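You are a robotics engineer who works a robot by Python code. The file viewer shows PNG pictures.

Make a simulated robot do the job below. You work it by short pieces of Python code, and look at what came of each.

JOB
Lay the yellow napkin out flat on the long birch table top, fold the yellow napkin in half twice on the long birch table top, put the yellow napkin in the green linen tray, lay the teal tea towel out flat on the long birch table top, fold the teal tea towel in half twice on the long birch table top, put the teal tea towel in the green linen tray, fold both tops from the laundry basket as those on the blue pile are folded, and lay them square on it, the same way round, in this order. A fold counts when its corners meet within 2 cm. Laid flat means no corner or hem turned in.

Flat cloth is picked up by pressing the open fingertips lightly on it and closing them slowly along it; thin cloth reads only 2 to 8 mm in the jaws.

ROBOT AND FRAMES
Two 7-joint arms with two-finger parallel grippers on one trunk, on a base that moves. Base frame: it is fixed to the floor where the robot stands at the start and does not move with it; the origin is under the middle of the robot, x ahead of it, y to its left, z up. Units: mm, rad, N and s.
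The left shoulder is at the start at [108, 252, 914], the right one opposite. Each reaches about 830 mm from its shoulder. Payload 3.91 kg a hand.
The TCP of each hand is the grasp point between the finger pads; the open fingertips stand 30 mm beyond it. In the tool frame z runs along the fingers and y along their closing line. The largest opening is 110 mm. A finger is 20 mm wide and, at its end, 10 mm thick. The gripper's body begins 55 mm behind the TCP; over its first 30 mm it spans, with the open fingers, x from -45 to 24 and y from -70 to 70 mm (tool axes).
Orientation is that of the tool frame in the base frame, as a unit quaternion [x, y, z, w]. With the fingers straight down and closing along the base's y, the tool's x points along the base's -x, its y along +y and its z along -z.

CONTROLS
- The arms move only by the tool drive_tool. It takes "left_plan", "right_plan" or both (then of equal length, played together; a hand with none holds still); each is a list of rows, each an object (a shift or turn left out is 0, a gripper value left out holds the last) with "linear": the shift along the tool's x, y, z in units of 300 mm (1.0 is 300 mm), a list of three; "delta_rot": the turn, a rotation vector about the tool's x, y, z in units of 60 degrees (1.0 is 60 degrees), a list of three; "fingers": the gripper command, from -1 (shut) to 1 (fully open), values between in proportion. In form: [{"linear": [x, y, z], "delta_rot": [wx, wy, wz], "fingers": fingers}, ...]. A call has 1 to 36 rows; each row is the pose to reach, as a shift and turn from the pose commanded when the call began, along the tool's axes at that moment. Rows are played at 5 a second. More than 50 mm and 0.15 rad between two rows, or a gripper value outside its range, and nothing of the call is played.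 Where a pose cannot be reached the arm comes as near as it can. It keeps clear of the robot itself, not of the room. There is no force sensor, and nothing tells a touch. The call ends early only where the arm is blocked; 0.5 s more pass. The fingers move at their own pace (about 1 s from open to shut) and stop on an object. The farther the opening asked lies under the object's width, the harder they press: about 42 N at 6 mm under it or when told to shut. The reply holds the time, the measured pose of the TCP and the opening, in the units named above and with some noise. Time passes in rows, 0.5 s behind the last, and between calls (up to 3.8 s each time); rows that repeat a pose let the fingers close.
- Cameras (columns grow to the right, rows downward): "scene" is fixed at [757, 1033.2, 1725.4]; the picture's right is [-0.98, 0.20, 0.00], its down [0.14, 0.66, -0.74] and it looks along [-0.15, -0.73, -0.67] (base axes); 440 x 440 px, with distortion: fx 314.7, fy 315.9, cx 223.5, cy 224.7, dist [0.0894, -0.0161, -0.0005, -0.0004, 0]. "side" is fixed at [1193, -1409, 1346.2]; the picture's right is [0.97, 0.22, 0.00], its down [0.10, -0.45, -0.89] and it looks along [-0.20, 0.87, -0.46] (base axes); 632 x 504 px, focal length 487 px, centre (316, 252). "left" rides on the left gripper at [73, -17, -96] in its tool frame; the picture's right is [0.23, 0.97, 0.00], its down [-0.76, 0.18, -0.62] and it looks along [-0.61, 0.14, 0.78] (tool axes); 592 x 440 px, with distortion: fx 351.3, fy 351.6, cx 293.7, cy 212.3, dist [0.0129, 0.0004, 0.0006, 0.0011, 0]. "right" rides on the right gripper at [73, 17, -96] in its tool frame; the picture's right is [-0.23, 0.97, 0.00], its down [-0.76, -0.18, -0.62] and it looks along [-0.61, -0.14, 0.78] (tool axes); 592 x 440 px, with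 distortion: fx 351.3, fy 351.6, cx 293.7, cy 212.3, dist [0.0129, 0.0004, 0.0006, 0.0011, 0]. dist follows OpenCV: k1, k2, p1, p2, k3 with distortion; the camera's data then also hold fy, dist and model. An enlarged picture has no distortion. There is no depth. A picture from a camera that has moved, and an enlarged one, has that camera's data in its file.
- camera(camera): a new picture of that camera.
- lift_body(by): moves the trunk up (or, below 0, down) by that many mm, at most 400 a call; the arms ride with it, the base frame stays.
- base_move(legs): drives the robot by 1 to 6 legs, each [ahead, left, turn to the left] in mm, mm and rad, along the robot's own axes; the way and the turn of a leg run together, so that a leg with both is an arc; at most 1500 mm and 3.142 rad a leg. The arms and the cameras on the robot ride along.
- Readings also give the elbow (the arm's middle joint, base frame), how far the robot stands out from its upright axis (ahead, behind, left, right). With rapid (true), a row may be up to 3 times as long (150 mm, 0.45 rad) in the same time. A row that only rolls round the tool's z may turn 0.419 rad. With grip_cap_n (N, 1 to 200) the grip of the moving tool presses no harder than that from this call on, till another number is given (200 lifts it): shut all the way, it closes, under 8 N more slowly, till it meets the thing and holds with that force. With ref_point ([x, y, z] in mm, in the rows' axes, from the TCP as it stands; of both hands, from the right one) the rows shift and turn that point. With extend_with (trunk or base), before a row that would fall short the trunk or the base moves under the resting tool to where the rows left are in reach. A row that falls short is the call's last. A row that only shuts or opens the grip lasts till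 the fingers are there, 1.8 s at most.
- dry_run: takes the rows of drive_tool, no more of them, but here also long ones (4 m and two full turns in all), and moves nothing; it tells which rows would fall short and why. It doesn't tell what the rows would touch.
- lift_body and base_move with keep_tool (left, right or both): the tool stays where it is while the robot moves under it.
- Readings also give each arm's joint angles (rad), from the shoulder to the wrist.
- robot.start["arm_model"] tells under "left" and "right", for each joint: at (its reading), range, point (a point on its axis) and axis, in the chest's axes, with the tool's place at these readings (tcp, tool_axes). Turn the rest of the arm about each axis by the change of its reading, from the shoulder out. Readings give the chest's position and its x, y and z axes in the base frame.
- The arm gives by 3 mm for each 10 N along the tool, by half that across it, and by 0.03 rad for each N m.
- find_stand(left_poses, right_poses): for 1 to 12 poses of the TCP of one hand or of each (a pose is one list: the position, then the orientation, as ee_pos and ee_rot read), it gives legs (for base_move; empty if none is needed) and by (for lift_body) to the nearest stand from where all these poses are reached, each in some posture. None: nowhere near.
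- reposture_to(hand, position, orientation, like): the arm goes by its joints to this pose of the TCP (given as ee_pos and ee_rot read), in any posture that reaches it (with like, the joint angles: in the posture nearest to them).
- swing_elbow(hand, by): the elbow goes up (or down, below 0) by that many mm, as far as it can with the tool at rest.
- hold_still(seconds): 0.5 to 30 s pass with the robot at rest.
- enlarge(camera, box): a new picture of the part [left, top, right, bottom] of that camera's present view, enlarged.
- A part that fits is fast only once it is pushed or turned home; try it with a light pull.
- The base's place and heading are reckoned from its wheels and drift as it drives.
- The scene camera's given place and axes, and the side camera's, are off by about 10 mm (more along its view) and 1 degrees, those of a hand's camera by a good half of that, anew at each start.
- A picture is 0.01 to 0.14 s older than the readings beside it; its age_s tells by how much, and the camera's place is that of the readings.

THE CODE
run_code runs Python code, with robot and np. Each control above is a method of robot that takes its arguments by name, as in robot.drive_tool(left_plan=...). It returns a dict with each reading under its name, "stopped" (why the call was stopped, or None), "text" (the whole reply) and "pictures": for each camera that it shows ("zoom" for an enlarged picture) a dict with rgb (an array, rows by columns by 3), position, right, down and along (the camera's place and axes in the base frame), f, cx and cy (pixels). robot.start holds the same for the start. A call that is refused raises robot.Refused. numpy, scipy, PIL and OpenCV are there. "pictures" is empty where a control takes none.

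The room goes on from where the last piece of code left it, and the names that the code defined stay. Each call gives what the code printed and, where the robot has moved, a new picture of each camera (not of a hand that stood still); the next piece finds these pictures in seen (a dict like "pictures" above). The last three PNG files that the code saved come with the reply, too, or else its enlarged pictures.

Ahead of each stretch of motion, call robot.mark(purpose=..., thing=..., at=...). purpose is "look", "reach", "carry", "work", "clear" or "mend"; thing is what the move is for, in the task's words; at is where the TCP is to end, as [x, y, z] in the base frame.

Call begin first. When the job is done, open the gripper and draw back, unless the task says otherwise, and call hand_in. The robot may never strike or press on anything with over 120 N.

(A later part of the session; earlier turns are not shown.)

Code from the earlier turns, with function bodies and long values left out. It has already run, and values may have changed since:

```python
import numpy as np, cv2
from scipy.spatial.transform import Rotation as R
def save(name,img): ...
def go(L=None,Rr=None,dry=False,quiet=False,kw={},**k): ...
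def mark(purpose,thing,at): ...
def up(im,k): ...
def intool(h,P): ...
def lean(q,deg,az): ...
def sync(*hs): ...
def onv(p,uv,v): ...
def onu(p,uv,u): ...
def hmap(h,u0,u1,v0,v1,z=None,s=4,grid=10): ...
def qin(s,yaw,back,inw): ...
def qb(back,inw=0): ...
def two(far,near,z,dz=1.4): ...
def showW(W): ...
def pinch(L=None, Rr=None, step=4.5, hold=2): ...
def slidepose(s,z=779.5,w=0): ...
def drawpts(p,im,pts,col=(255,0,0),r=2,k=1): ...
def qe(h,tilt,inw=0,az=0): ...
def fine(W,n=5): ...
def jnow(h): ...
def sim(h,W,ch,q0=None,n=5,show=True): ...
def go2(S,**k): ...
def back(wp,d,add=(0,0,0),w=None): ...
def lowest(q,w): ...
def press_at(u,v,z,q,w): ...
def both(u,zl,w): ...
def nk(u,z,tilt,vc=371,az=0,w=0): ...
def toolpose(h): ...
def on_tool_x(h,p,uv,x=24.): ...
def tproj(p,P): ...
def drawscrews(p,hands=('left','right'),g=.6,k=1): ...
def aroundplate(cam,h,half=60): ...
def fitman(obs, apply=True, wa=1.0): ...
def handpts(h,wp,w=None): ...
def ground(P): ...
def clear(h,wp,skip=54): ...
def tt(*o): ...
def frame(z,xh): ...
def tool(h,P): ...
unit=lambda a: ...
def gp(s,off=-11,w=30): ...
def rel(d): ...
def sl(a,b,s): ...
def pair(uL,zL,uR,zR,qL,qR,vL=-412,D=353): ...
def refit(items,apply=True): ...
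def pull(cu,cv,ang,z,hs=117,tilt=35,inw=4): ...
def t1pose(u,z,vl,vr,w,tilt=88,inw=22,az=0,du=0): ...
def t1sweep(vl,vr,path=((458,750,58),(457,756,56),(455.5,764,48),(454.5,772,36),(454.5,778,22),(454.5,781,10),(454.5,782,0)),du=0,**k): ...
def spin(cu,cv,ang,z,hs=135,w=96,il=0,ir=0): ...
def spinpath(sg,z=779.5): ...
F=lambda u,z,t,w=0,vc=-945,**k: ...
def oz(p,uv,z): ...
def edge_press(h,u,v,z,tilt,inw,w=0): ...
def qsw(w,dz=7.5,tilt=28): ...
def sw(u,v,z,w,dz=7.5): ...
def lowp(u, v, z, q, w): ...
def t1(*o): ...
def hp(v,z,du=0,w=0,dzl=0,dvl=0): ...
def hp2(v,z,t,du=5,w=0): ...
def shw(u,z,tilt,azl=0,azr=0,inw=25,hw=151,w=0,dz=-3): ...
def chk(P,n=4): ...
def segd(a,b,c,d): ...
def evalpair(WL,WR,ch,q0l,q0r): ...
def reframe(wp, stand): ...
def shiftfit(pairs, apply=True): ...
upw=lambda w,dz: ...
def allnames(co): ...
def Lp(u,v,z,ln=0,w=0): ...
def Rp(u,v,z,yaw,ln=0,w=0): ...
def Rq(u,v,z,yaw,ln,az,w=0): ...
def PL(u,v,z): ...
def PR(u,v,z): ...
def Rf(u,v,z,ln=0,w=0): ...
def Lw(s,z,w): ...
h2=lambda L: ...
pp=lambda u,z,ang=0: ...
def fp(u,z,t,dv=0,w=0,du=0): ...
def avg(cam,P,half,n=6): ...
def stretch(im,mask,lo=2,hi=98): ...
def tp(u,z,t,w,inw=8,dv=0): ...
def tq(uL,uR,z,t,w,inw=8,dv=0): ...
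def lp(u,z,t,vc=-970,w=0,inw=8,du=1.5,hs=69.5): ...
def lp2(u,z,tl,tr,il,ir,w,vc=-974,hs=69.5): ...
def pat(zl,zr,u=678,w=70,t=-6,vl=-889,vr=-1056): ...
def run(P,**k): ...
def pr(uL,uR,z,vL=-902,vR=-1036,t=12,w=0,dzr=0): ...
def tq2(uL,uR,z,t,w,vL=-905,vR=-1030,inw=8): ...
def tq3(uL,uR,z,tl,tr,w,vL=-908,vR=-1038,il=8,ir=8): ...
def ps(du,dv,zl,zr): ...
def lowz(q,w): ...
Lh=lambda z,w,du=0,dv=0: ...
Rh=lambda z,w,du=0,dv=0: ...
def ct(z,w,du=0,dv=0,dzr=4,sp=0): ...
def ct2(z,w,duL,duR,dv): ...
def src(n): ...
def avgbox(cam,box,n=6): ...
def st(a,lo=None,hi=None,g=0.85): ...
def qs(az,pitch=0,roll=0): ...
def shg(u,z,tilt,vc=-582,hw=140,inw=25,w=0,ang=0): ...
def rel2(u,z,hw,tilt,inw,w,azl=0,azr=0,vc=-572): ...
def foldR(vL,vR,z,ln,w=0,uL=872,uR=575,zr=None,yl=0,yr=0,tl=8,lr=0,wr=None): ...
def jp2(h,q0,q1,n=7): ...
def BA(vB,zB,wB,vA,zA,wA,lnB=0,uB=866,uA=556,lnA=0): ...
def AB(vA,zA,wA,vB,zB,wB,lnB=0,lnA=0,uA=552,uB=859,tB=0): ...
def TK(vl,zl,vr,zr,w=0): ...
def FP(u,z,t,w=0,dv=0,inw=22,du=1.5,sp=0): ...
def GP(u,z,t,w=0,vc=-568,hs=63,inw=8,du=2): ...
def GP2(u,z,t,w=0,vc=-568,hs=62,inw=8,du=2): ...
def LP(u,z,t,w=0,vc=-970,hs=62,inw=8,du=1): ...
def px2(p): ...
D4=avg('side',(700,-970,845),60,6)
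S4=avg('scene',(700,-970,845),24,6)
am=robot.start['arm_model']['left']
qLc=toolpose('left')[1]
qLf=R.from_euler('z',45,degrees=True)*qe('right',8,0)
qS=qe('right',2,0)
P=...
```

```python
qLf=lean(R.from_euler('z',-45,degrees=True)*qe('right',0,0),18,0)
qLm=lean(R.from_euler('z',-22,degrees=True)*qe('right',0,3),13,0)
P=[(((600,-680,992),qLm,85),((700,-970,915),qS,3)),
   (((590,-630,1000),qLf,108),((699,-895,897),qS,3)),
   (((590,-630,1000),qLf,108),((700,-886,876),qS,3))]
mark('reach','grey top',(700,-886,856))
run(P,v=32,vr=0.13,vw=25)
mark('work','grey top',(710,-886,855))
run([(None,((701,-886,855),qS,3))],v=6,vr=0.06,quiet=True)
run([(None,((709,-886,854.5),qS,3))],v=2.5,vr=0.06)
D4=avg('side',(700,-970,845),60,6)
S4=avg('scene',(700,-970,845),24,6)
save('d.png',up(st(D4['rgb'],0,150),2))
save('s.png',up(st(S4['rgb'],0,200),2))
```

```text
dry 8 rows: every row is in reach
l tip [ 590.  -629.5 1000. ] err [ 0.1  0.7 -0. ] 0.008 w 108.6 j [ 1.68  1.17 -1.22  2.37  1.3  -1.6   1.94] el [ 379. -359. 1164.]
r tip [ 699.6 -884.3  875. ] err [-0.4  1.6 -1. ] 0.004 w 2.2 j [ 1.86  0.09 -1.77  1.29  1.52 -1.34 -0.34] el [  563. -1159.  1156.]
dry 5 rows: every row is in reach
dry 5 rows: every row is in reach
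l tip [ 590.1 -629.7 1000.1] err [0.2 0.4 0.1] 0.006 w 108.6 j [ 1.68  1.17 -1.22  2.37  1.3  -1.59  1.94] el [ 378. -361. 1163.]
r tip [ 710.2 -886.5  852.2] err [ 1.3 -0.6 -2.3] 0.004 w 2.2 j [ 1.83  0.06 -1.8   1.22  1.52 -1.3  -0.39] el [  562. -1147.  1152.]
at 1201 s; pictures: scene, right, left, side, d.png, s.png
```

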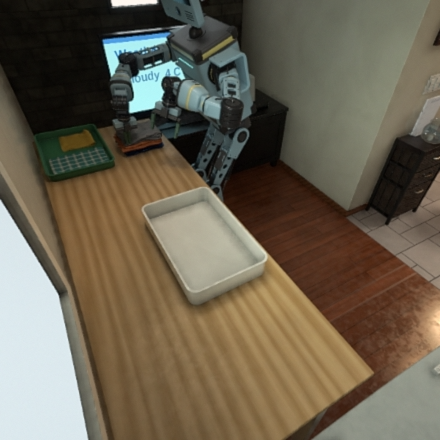

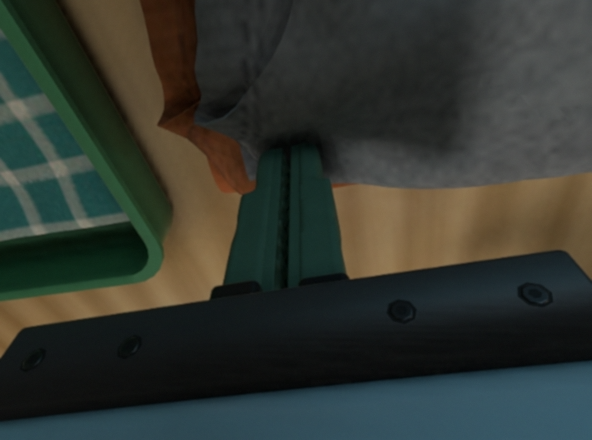

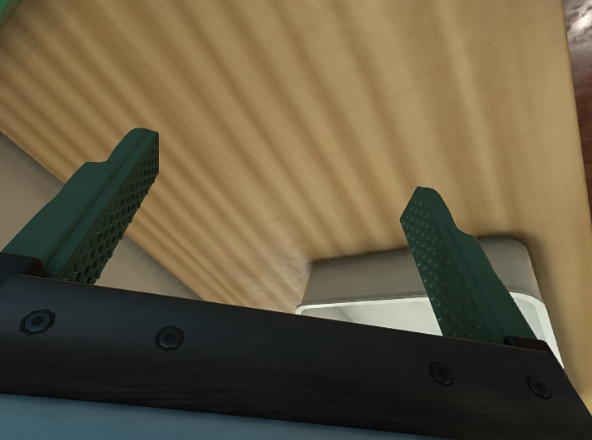

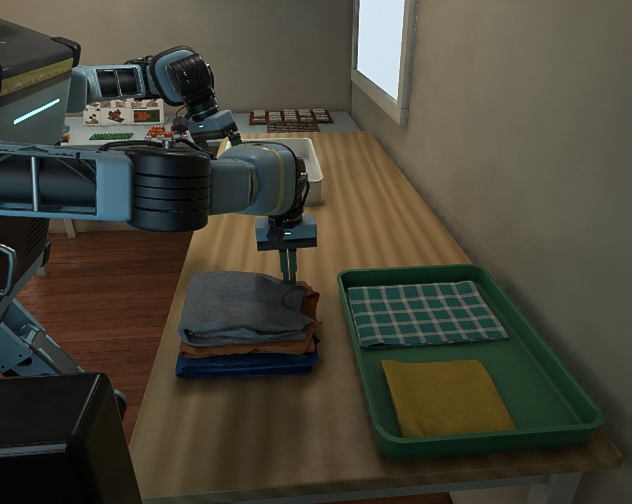

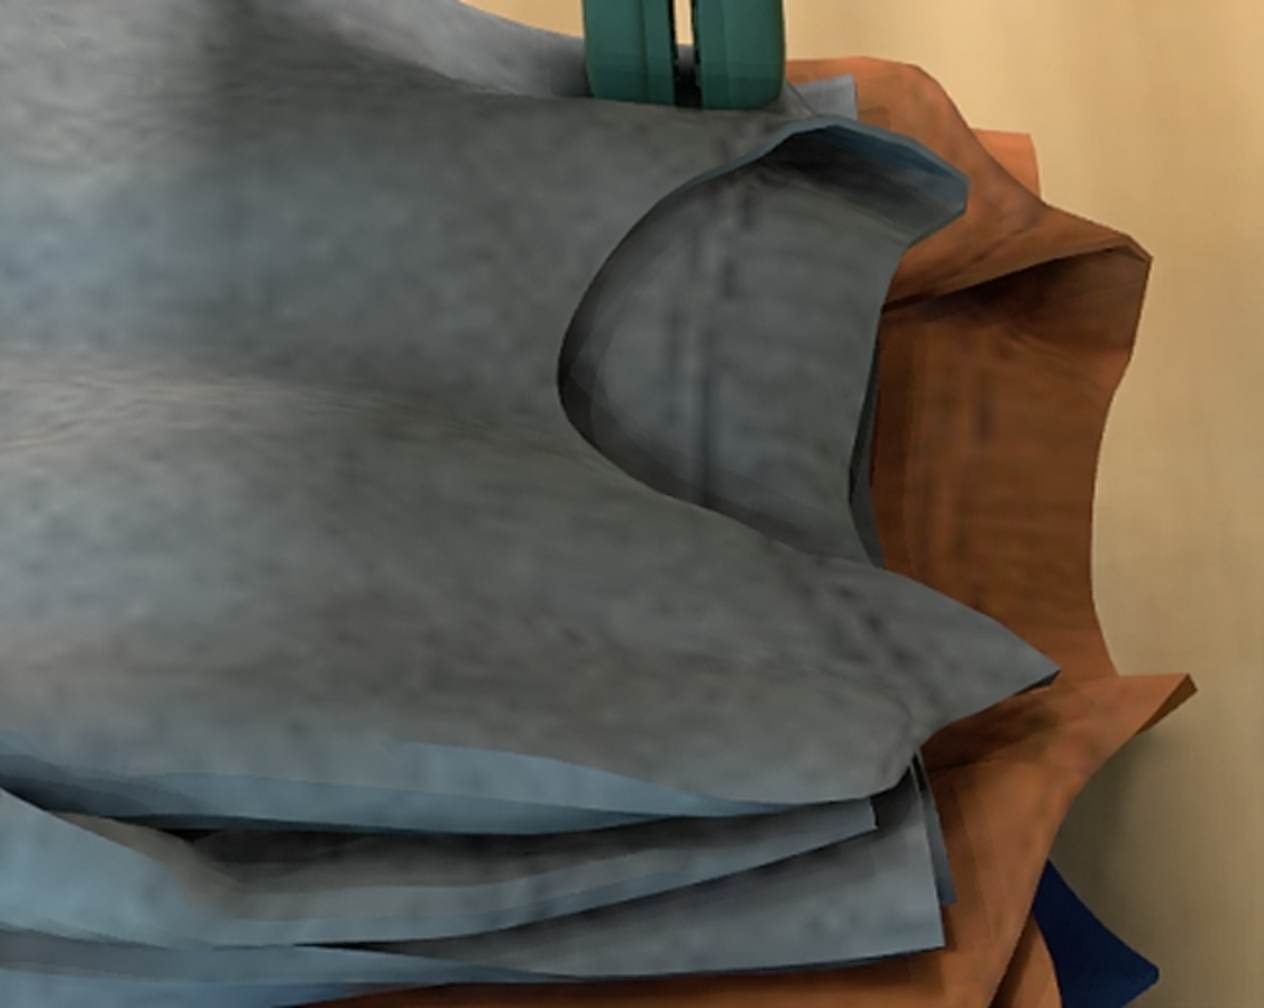

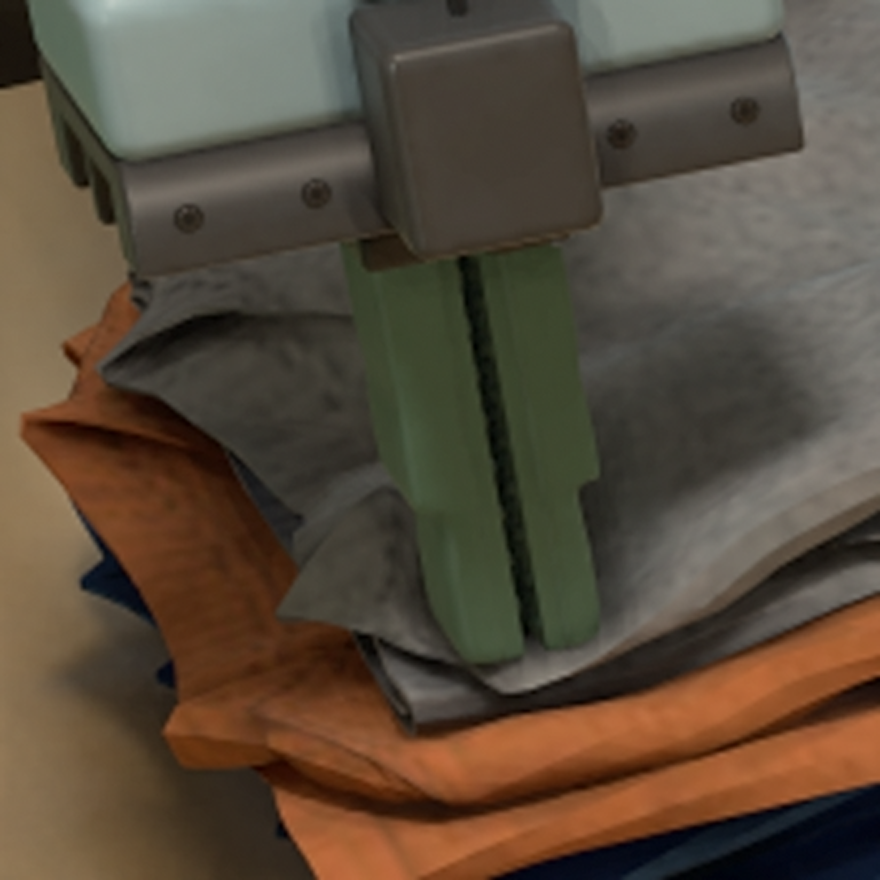

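```python
print('colL',tt((D4,968,182),(S4,278,612)),'hemL',tt((D4,852,76),(S4,410,722)))
for v in (-870,-874,-878):
    print(np.round(onv(S4,(515/2,692/2),v),1), np.round(onv(S4,(480/2,680/2),v),1))
S7=avg('scene',(715,-875,850),9,8)
save('s.png',up(st(S7['rgb'],0,150),2))
```

```text
colL (array([ 744.7, -911.8,  851.3]), array([0., 0.])) hemL (array([ 733.1, -875.2,  845.5]), array([0.8, 0.8]))
[ 716.6 -870.   849. ] [ 721.9 -870.   852.6]
[ 715.8 -874.   846.8] [ 721.1 -874.   850.5]
[ 715.  -878.   844.6] [ 720.3 -878.   848.3]
at 1201 s; pictures: s.png
```

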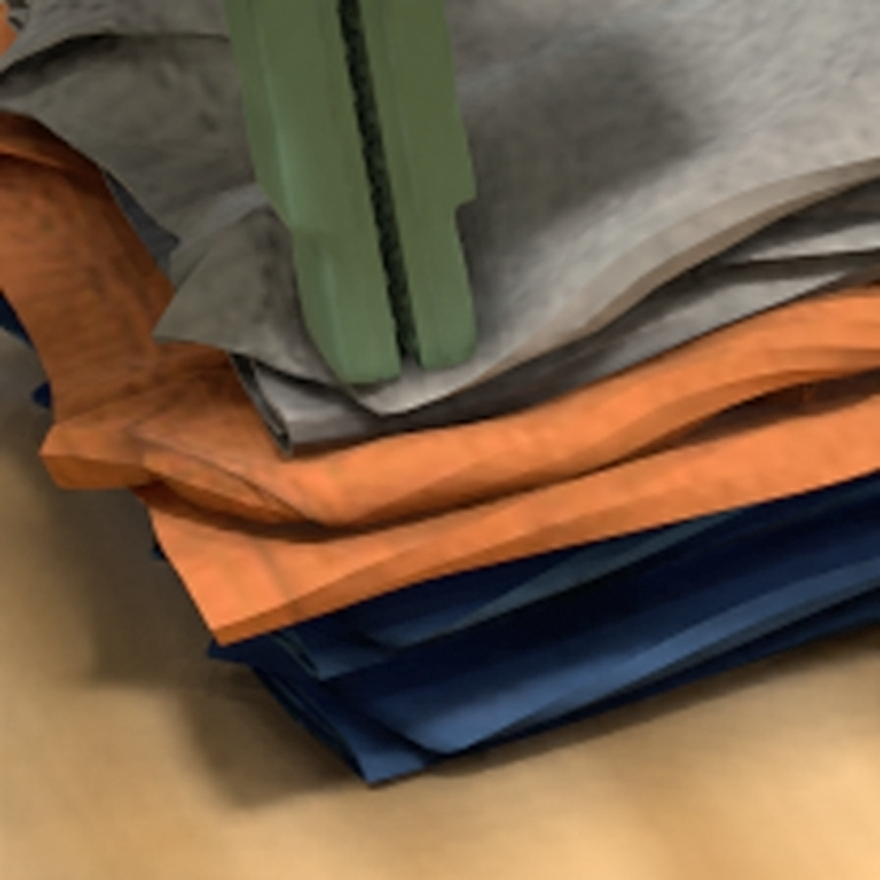

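```python
qS2=qe('right',8,0)
mark('work','grey top',(715,-886,852))
run([(None,((709.5,-886,852),qS2,3)),(None,((715.5,-886,852),qS2,3))],v=2.5,vr=0.06,quiet=True)
mark('clear','grey top',(700,-930,930))
run([(None,((715.5,-886,875),qS2,3))],v=7,vr=0.06,quiet=True)
run([(None,((690,-930,930),qe('right',10,2),30))],v=28,vr=0.08)
D4=avg('side',(700,-970,845),60,6)
S4=avg('scene',(700,-970,845),24,6)
save('d.png',up(st(D4['rgb'],0,150),2))
save('s.png',up(st(S4['rgb'],0,200),2))
```

```text
dry 6 rows: every row is in reach
dry 5 rows: every row is in reach
dry 4 rows: every row is in reach
l tip [ 590.2 -629.5  999.9] err [ 0.3  0.7 -0.1] 0.010 w 108.6 j [ 1.68  1.17 -1.22  2.37  1.3  -1.59  1.94] el [ 380. -361. 1164.]
r tip [ 691.6 -929.9  930.9] err [1.4 0.1 0.9] 0.004 w 29.8 j [ 1.98  0.29 -1.77  1.64  1.44 -1.31 -0.19] el [  557. -1228.  1201.]
at 1206 s; pictures: scene, right, side, d.png, s.png
```

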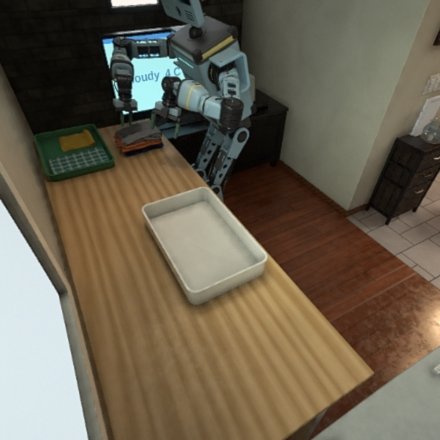

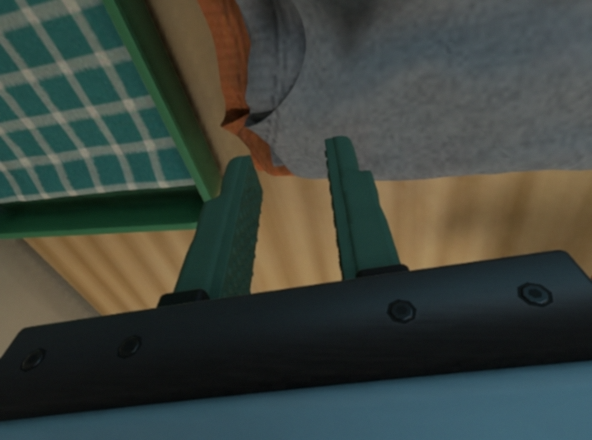

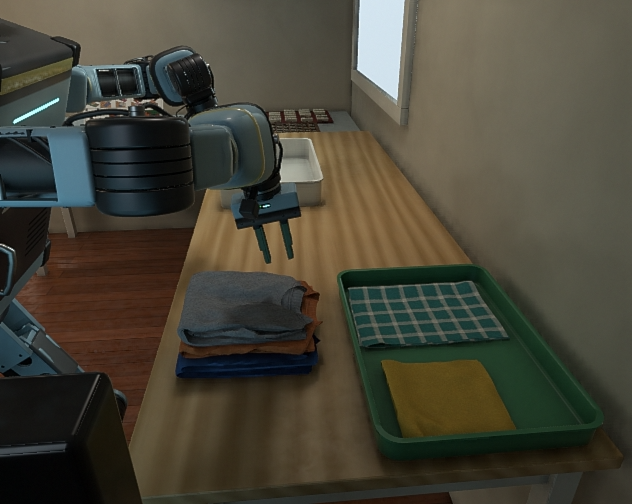

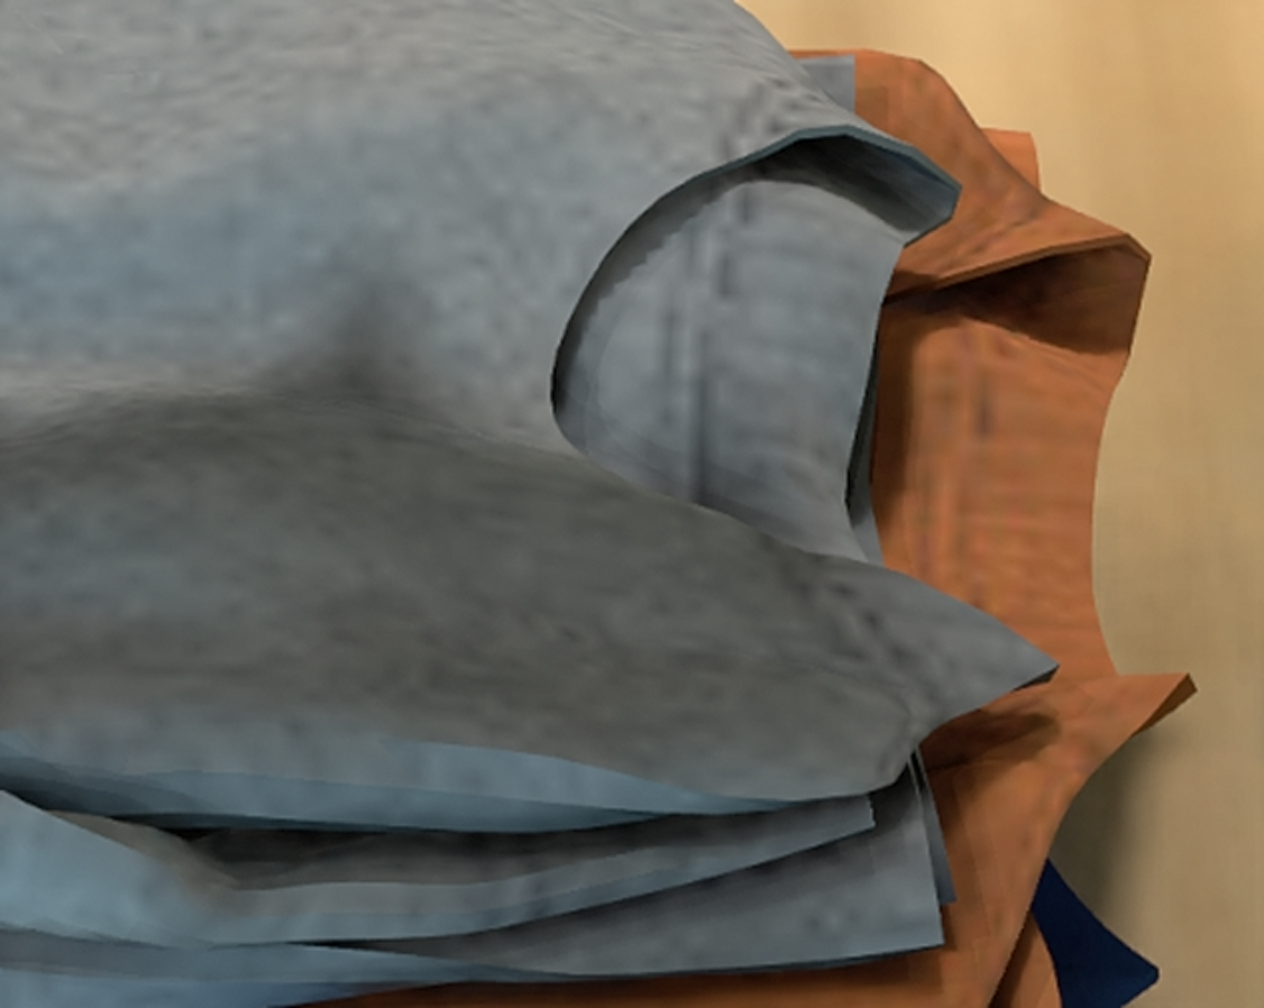

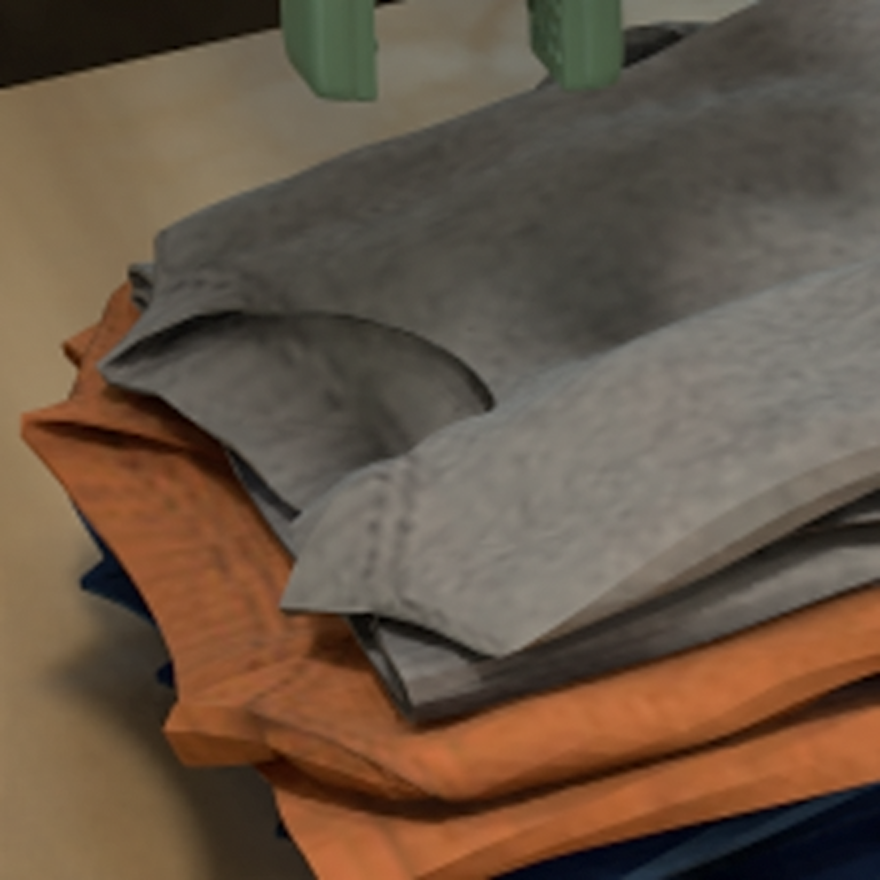

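```python
a=onv(S4,(500/2,657/2),-873); b=tt((D4,853,57),(S4,411,712))[0]
print('L',np.round(a,1),b,round(np.linalg.norm((a-b)[:2]),1),round(np.linalg.norm(a-b),1))
sh=tt((D4,890,786),(S4,158,232))[0]; hm=tt((D4,942,942),(S4,131,272))[0]
print('R',sh,hm,round(np.linalg.norm((sh-hm)[:2]),1),round(np.linalg.norm(sh-hm),1))
print('collar',tt((D4,961,188),(S4,281,609))[0],tt((D4,1058,666),(S4,99,374))[0])
qE=qe('right',20,0)
assert (qE*toolpose('right')[1].inv()).magnitude()<0.3
mark('clear','grey top',(620,-1060,1020))
run([(None,((620,-1060,1020),qE,108))],v=35,vr=0.08,vw=25)
D6=avgbox('side',(150,200,632,504),6)
save('d.png',up(st(D6['rgb'],0,150),2))
S6=avgbox('scene',(25,80,185,200),6)
save('s.png',up(st(S6['rgb'],0,170),2))
```

```text
L [ 717.2 -873.   854.2] [ 733.1 -874.2  847.8] 15.9 17.2
R [  725.8 -1045.4   857.4] [  730.3 -1057.6   845.3] 13.0 17.8
collar [ 743.8 -912.9  851.2] [  747.1 -1013.8   849.5]
dry 6 rows: every row is in reach
l tip [ 590.4 -629.7  999.7] err [ 0.4  0.5 -0.3] 0.010 w 108.6 j [ 1.7   1.17 -1.24  2.37  1.3  -1.59  1.94] el [ 377. -357. 1163.]
r tip [  620.  -1060.6  1018.1] err [ 0.1 -0.7 -1.9] 0.006 w 107.7 j [ 2.22  0.74 -1.77  2.24  1.39 -1.41 -0.05] el [  485. -1361.  1262.]
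at 1208 s; pictures: scene, right, side, d.png, s.png
```

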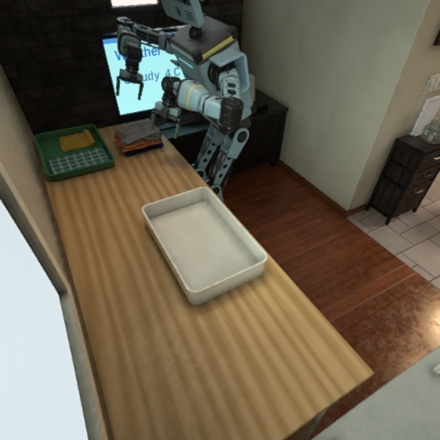

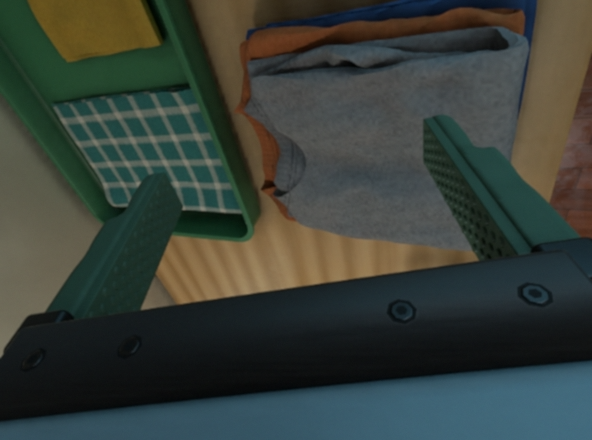

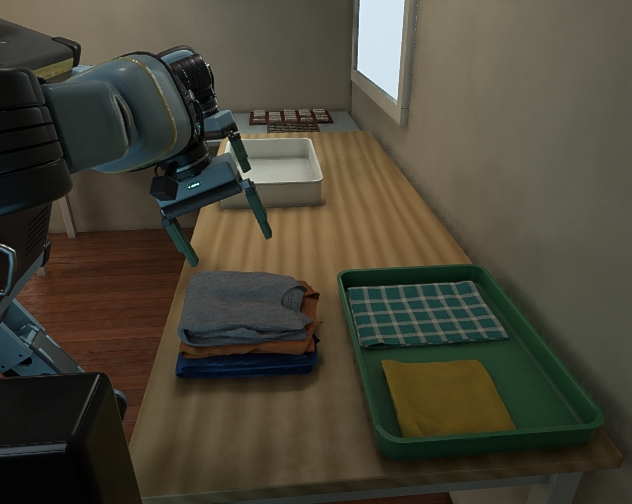

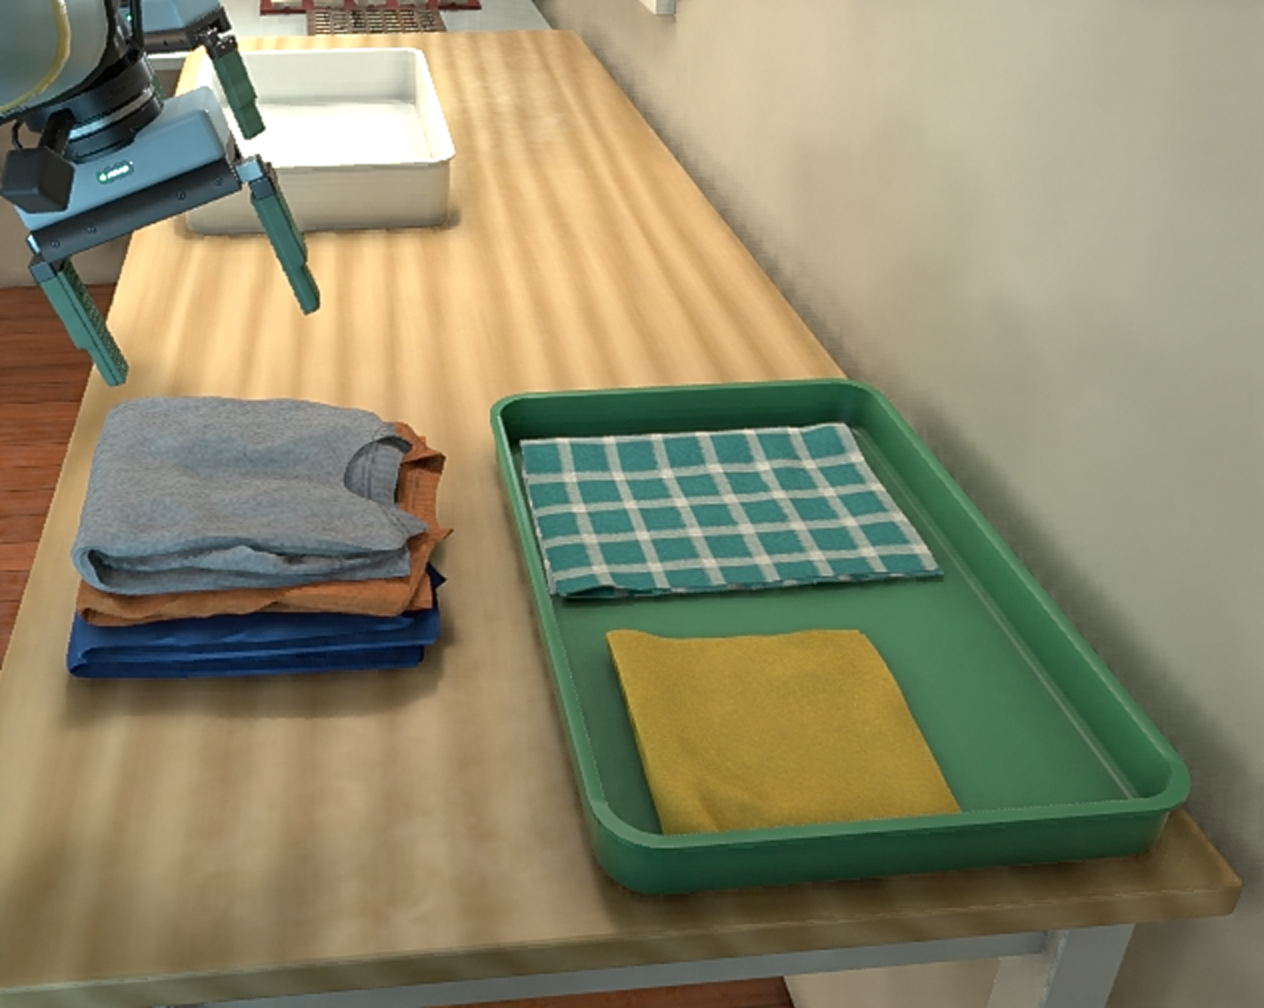

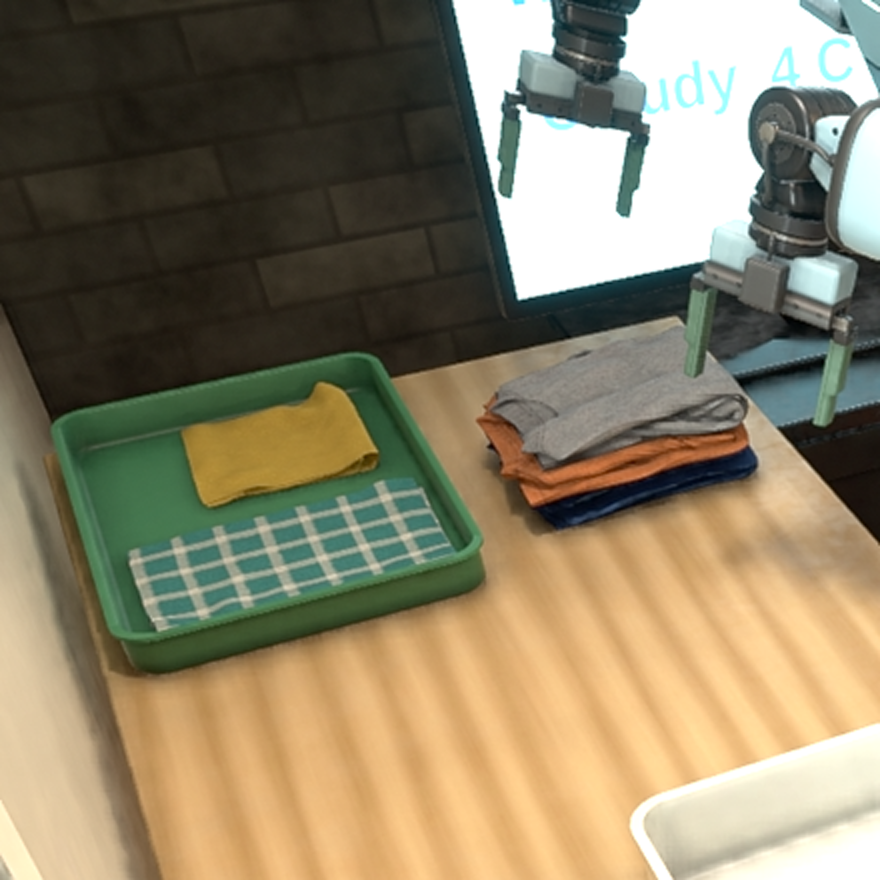

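```python
D7=avgbox('side',(335,270,535,430),8)
save('d.png',up(st(D7['rgb'],0,140),2))
S7=avgbox('scene',(38,122,118,182),8)
save('s.png',up(st(S7['rgb'],0,160),2))
rz=avgbox('right',(0,0,290,240),6)
save('r.png',up(st(rz['rgb'],0,110),2))
```

```text
at 1208 s; pictures: d.png, s.png, r.png
```

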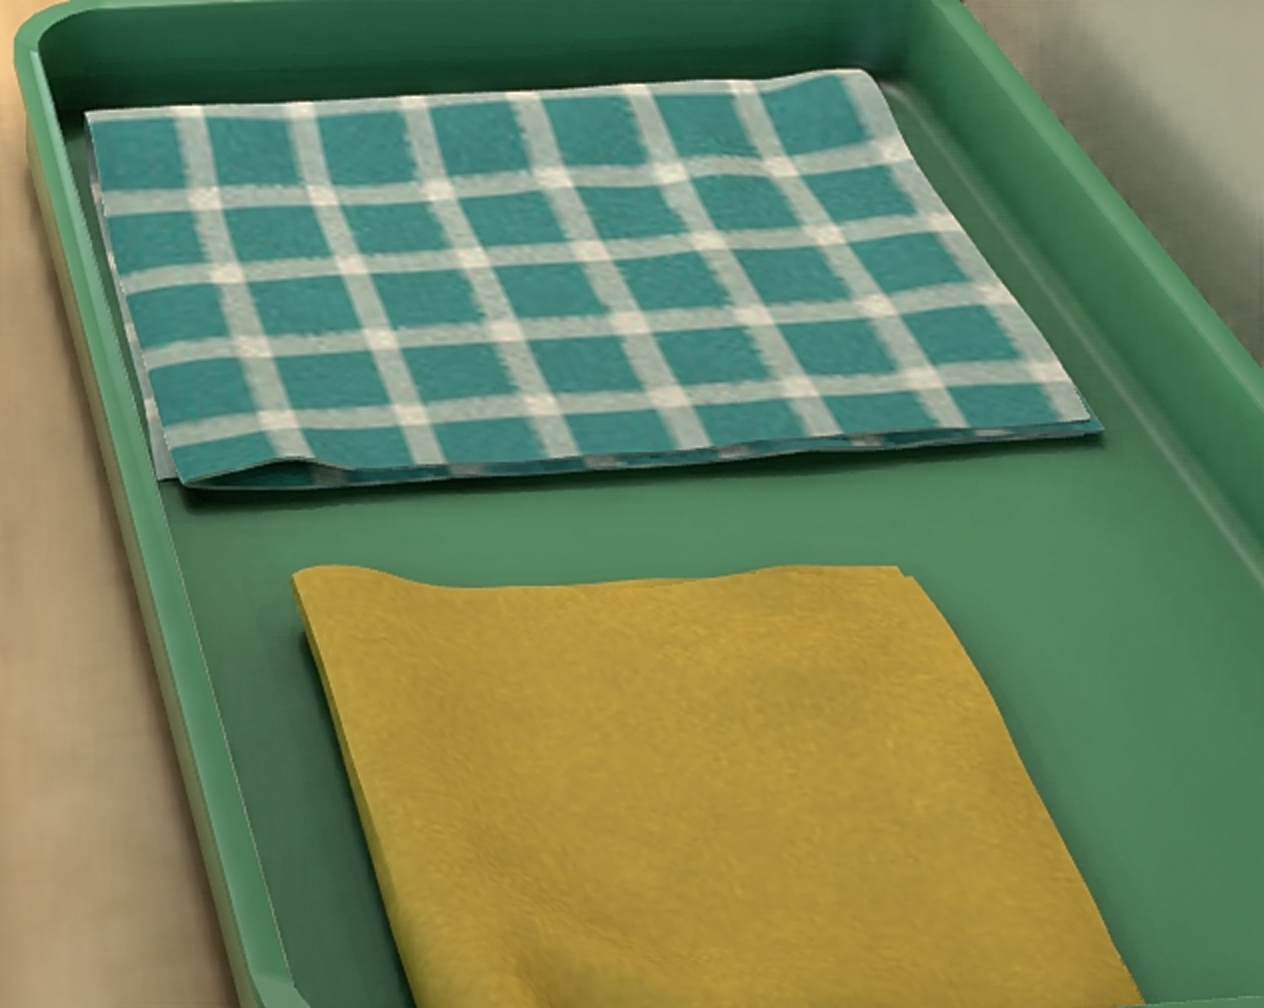

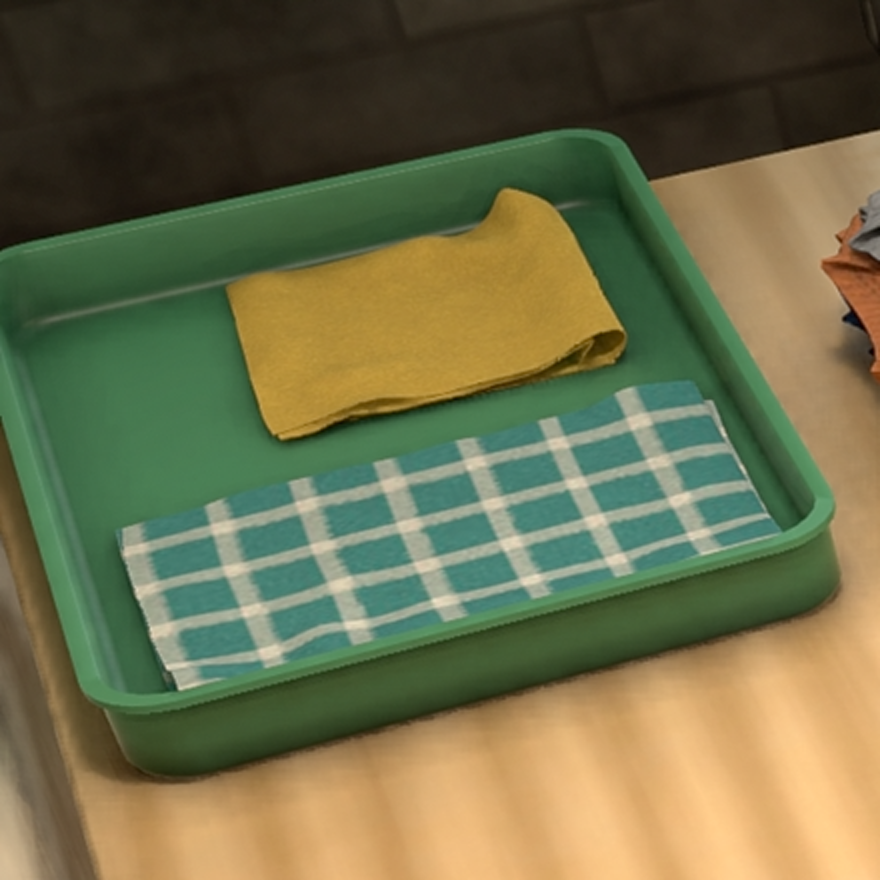

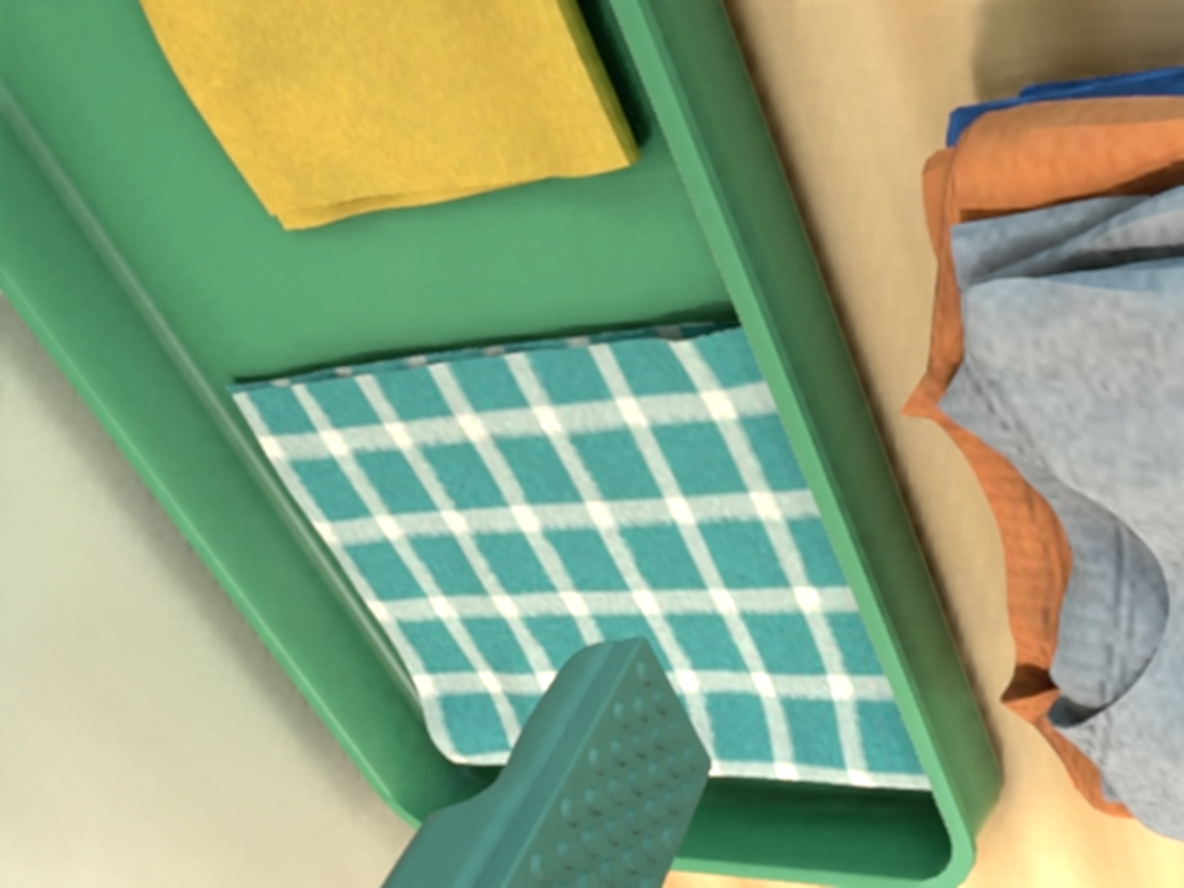

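Request:
hand_in()

```text
Handed in.
```

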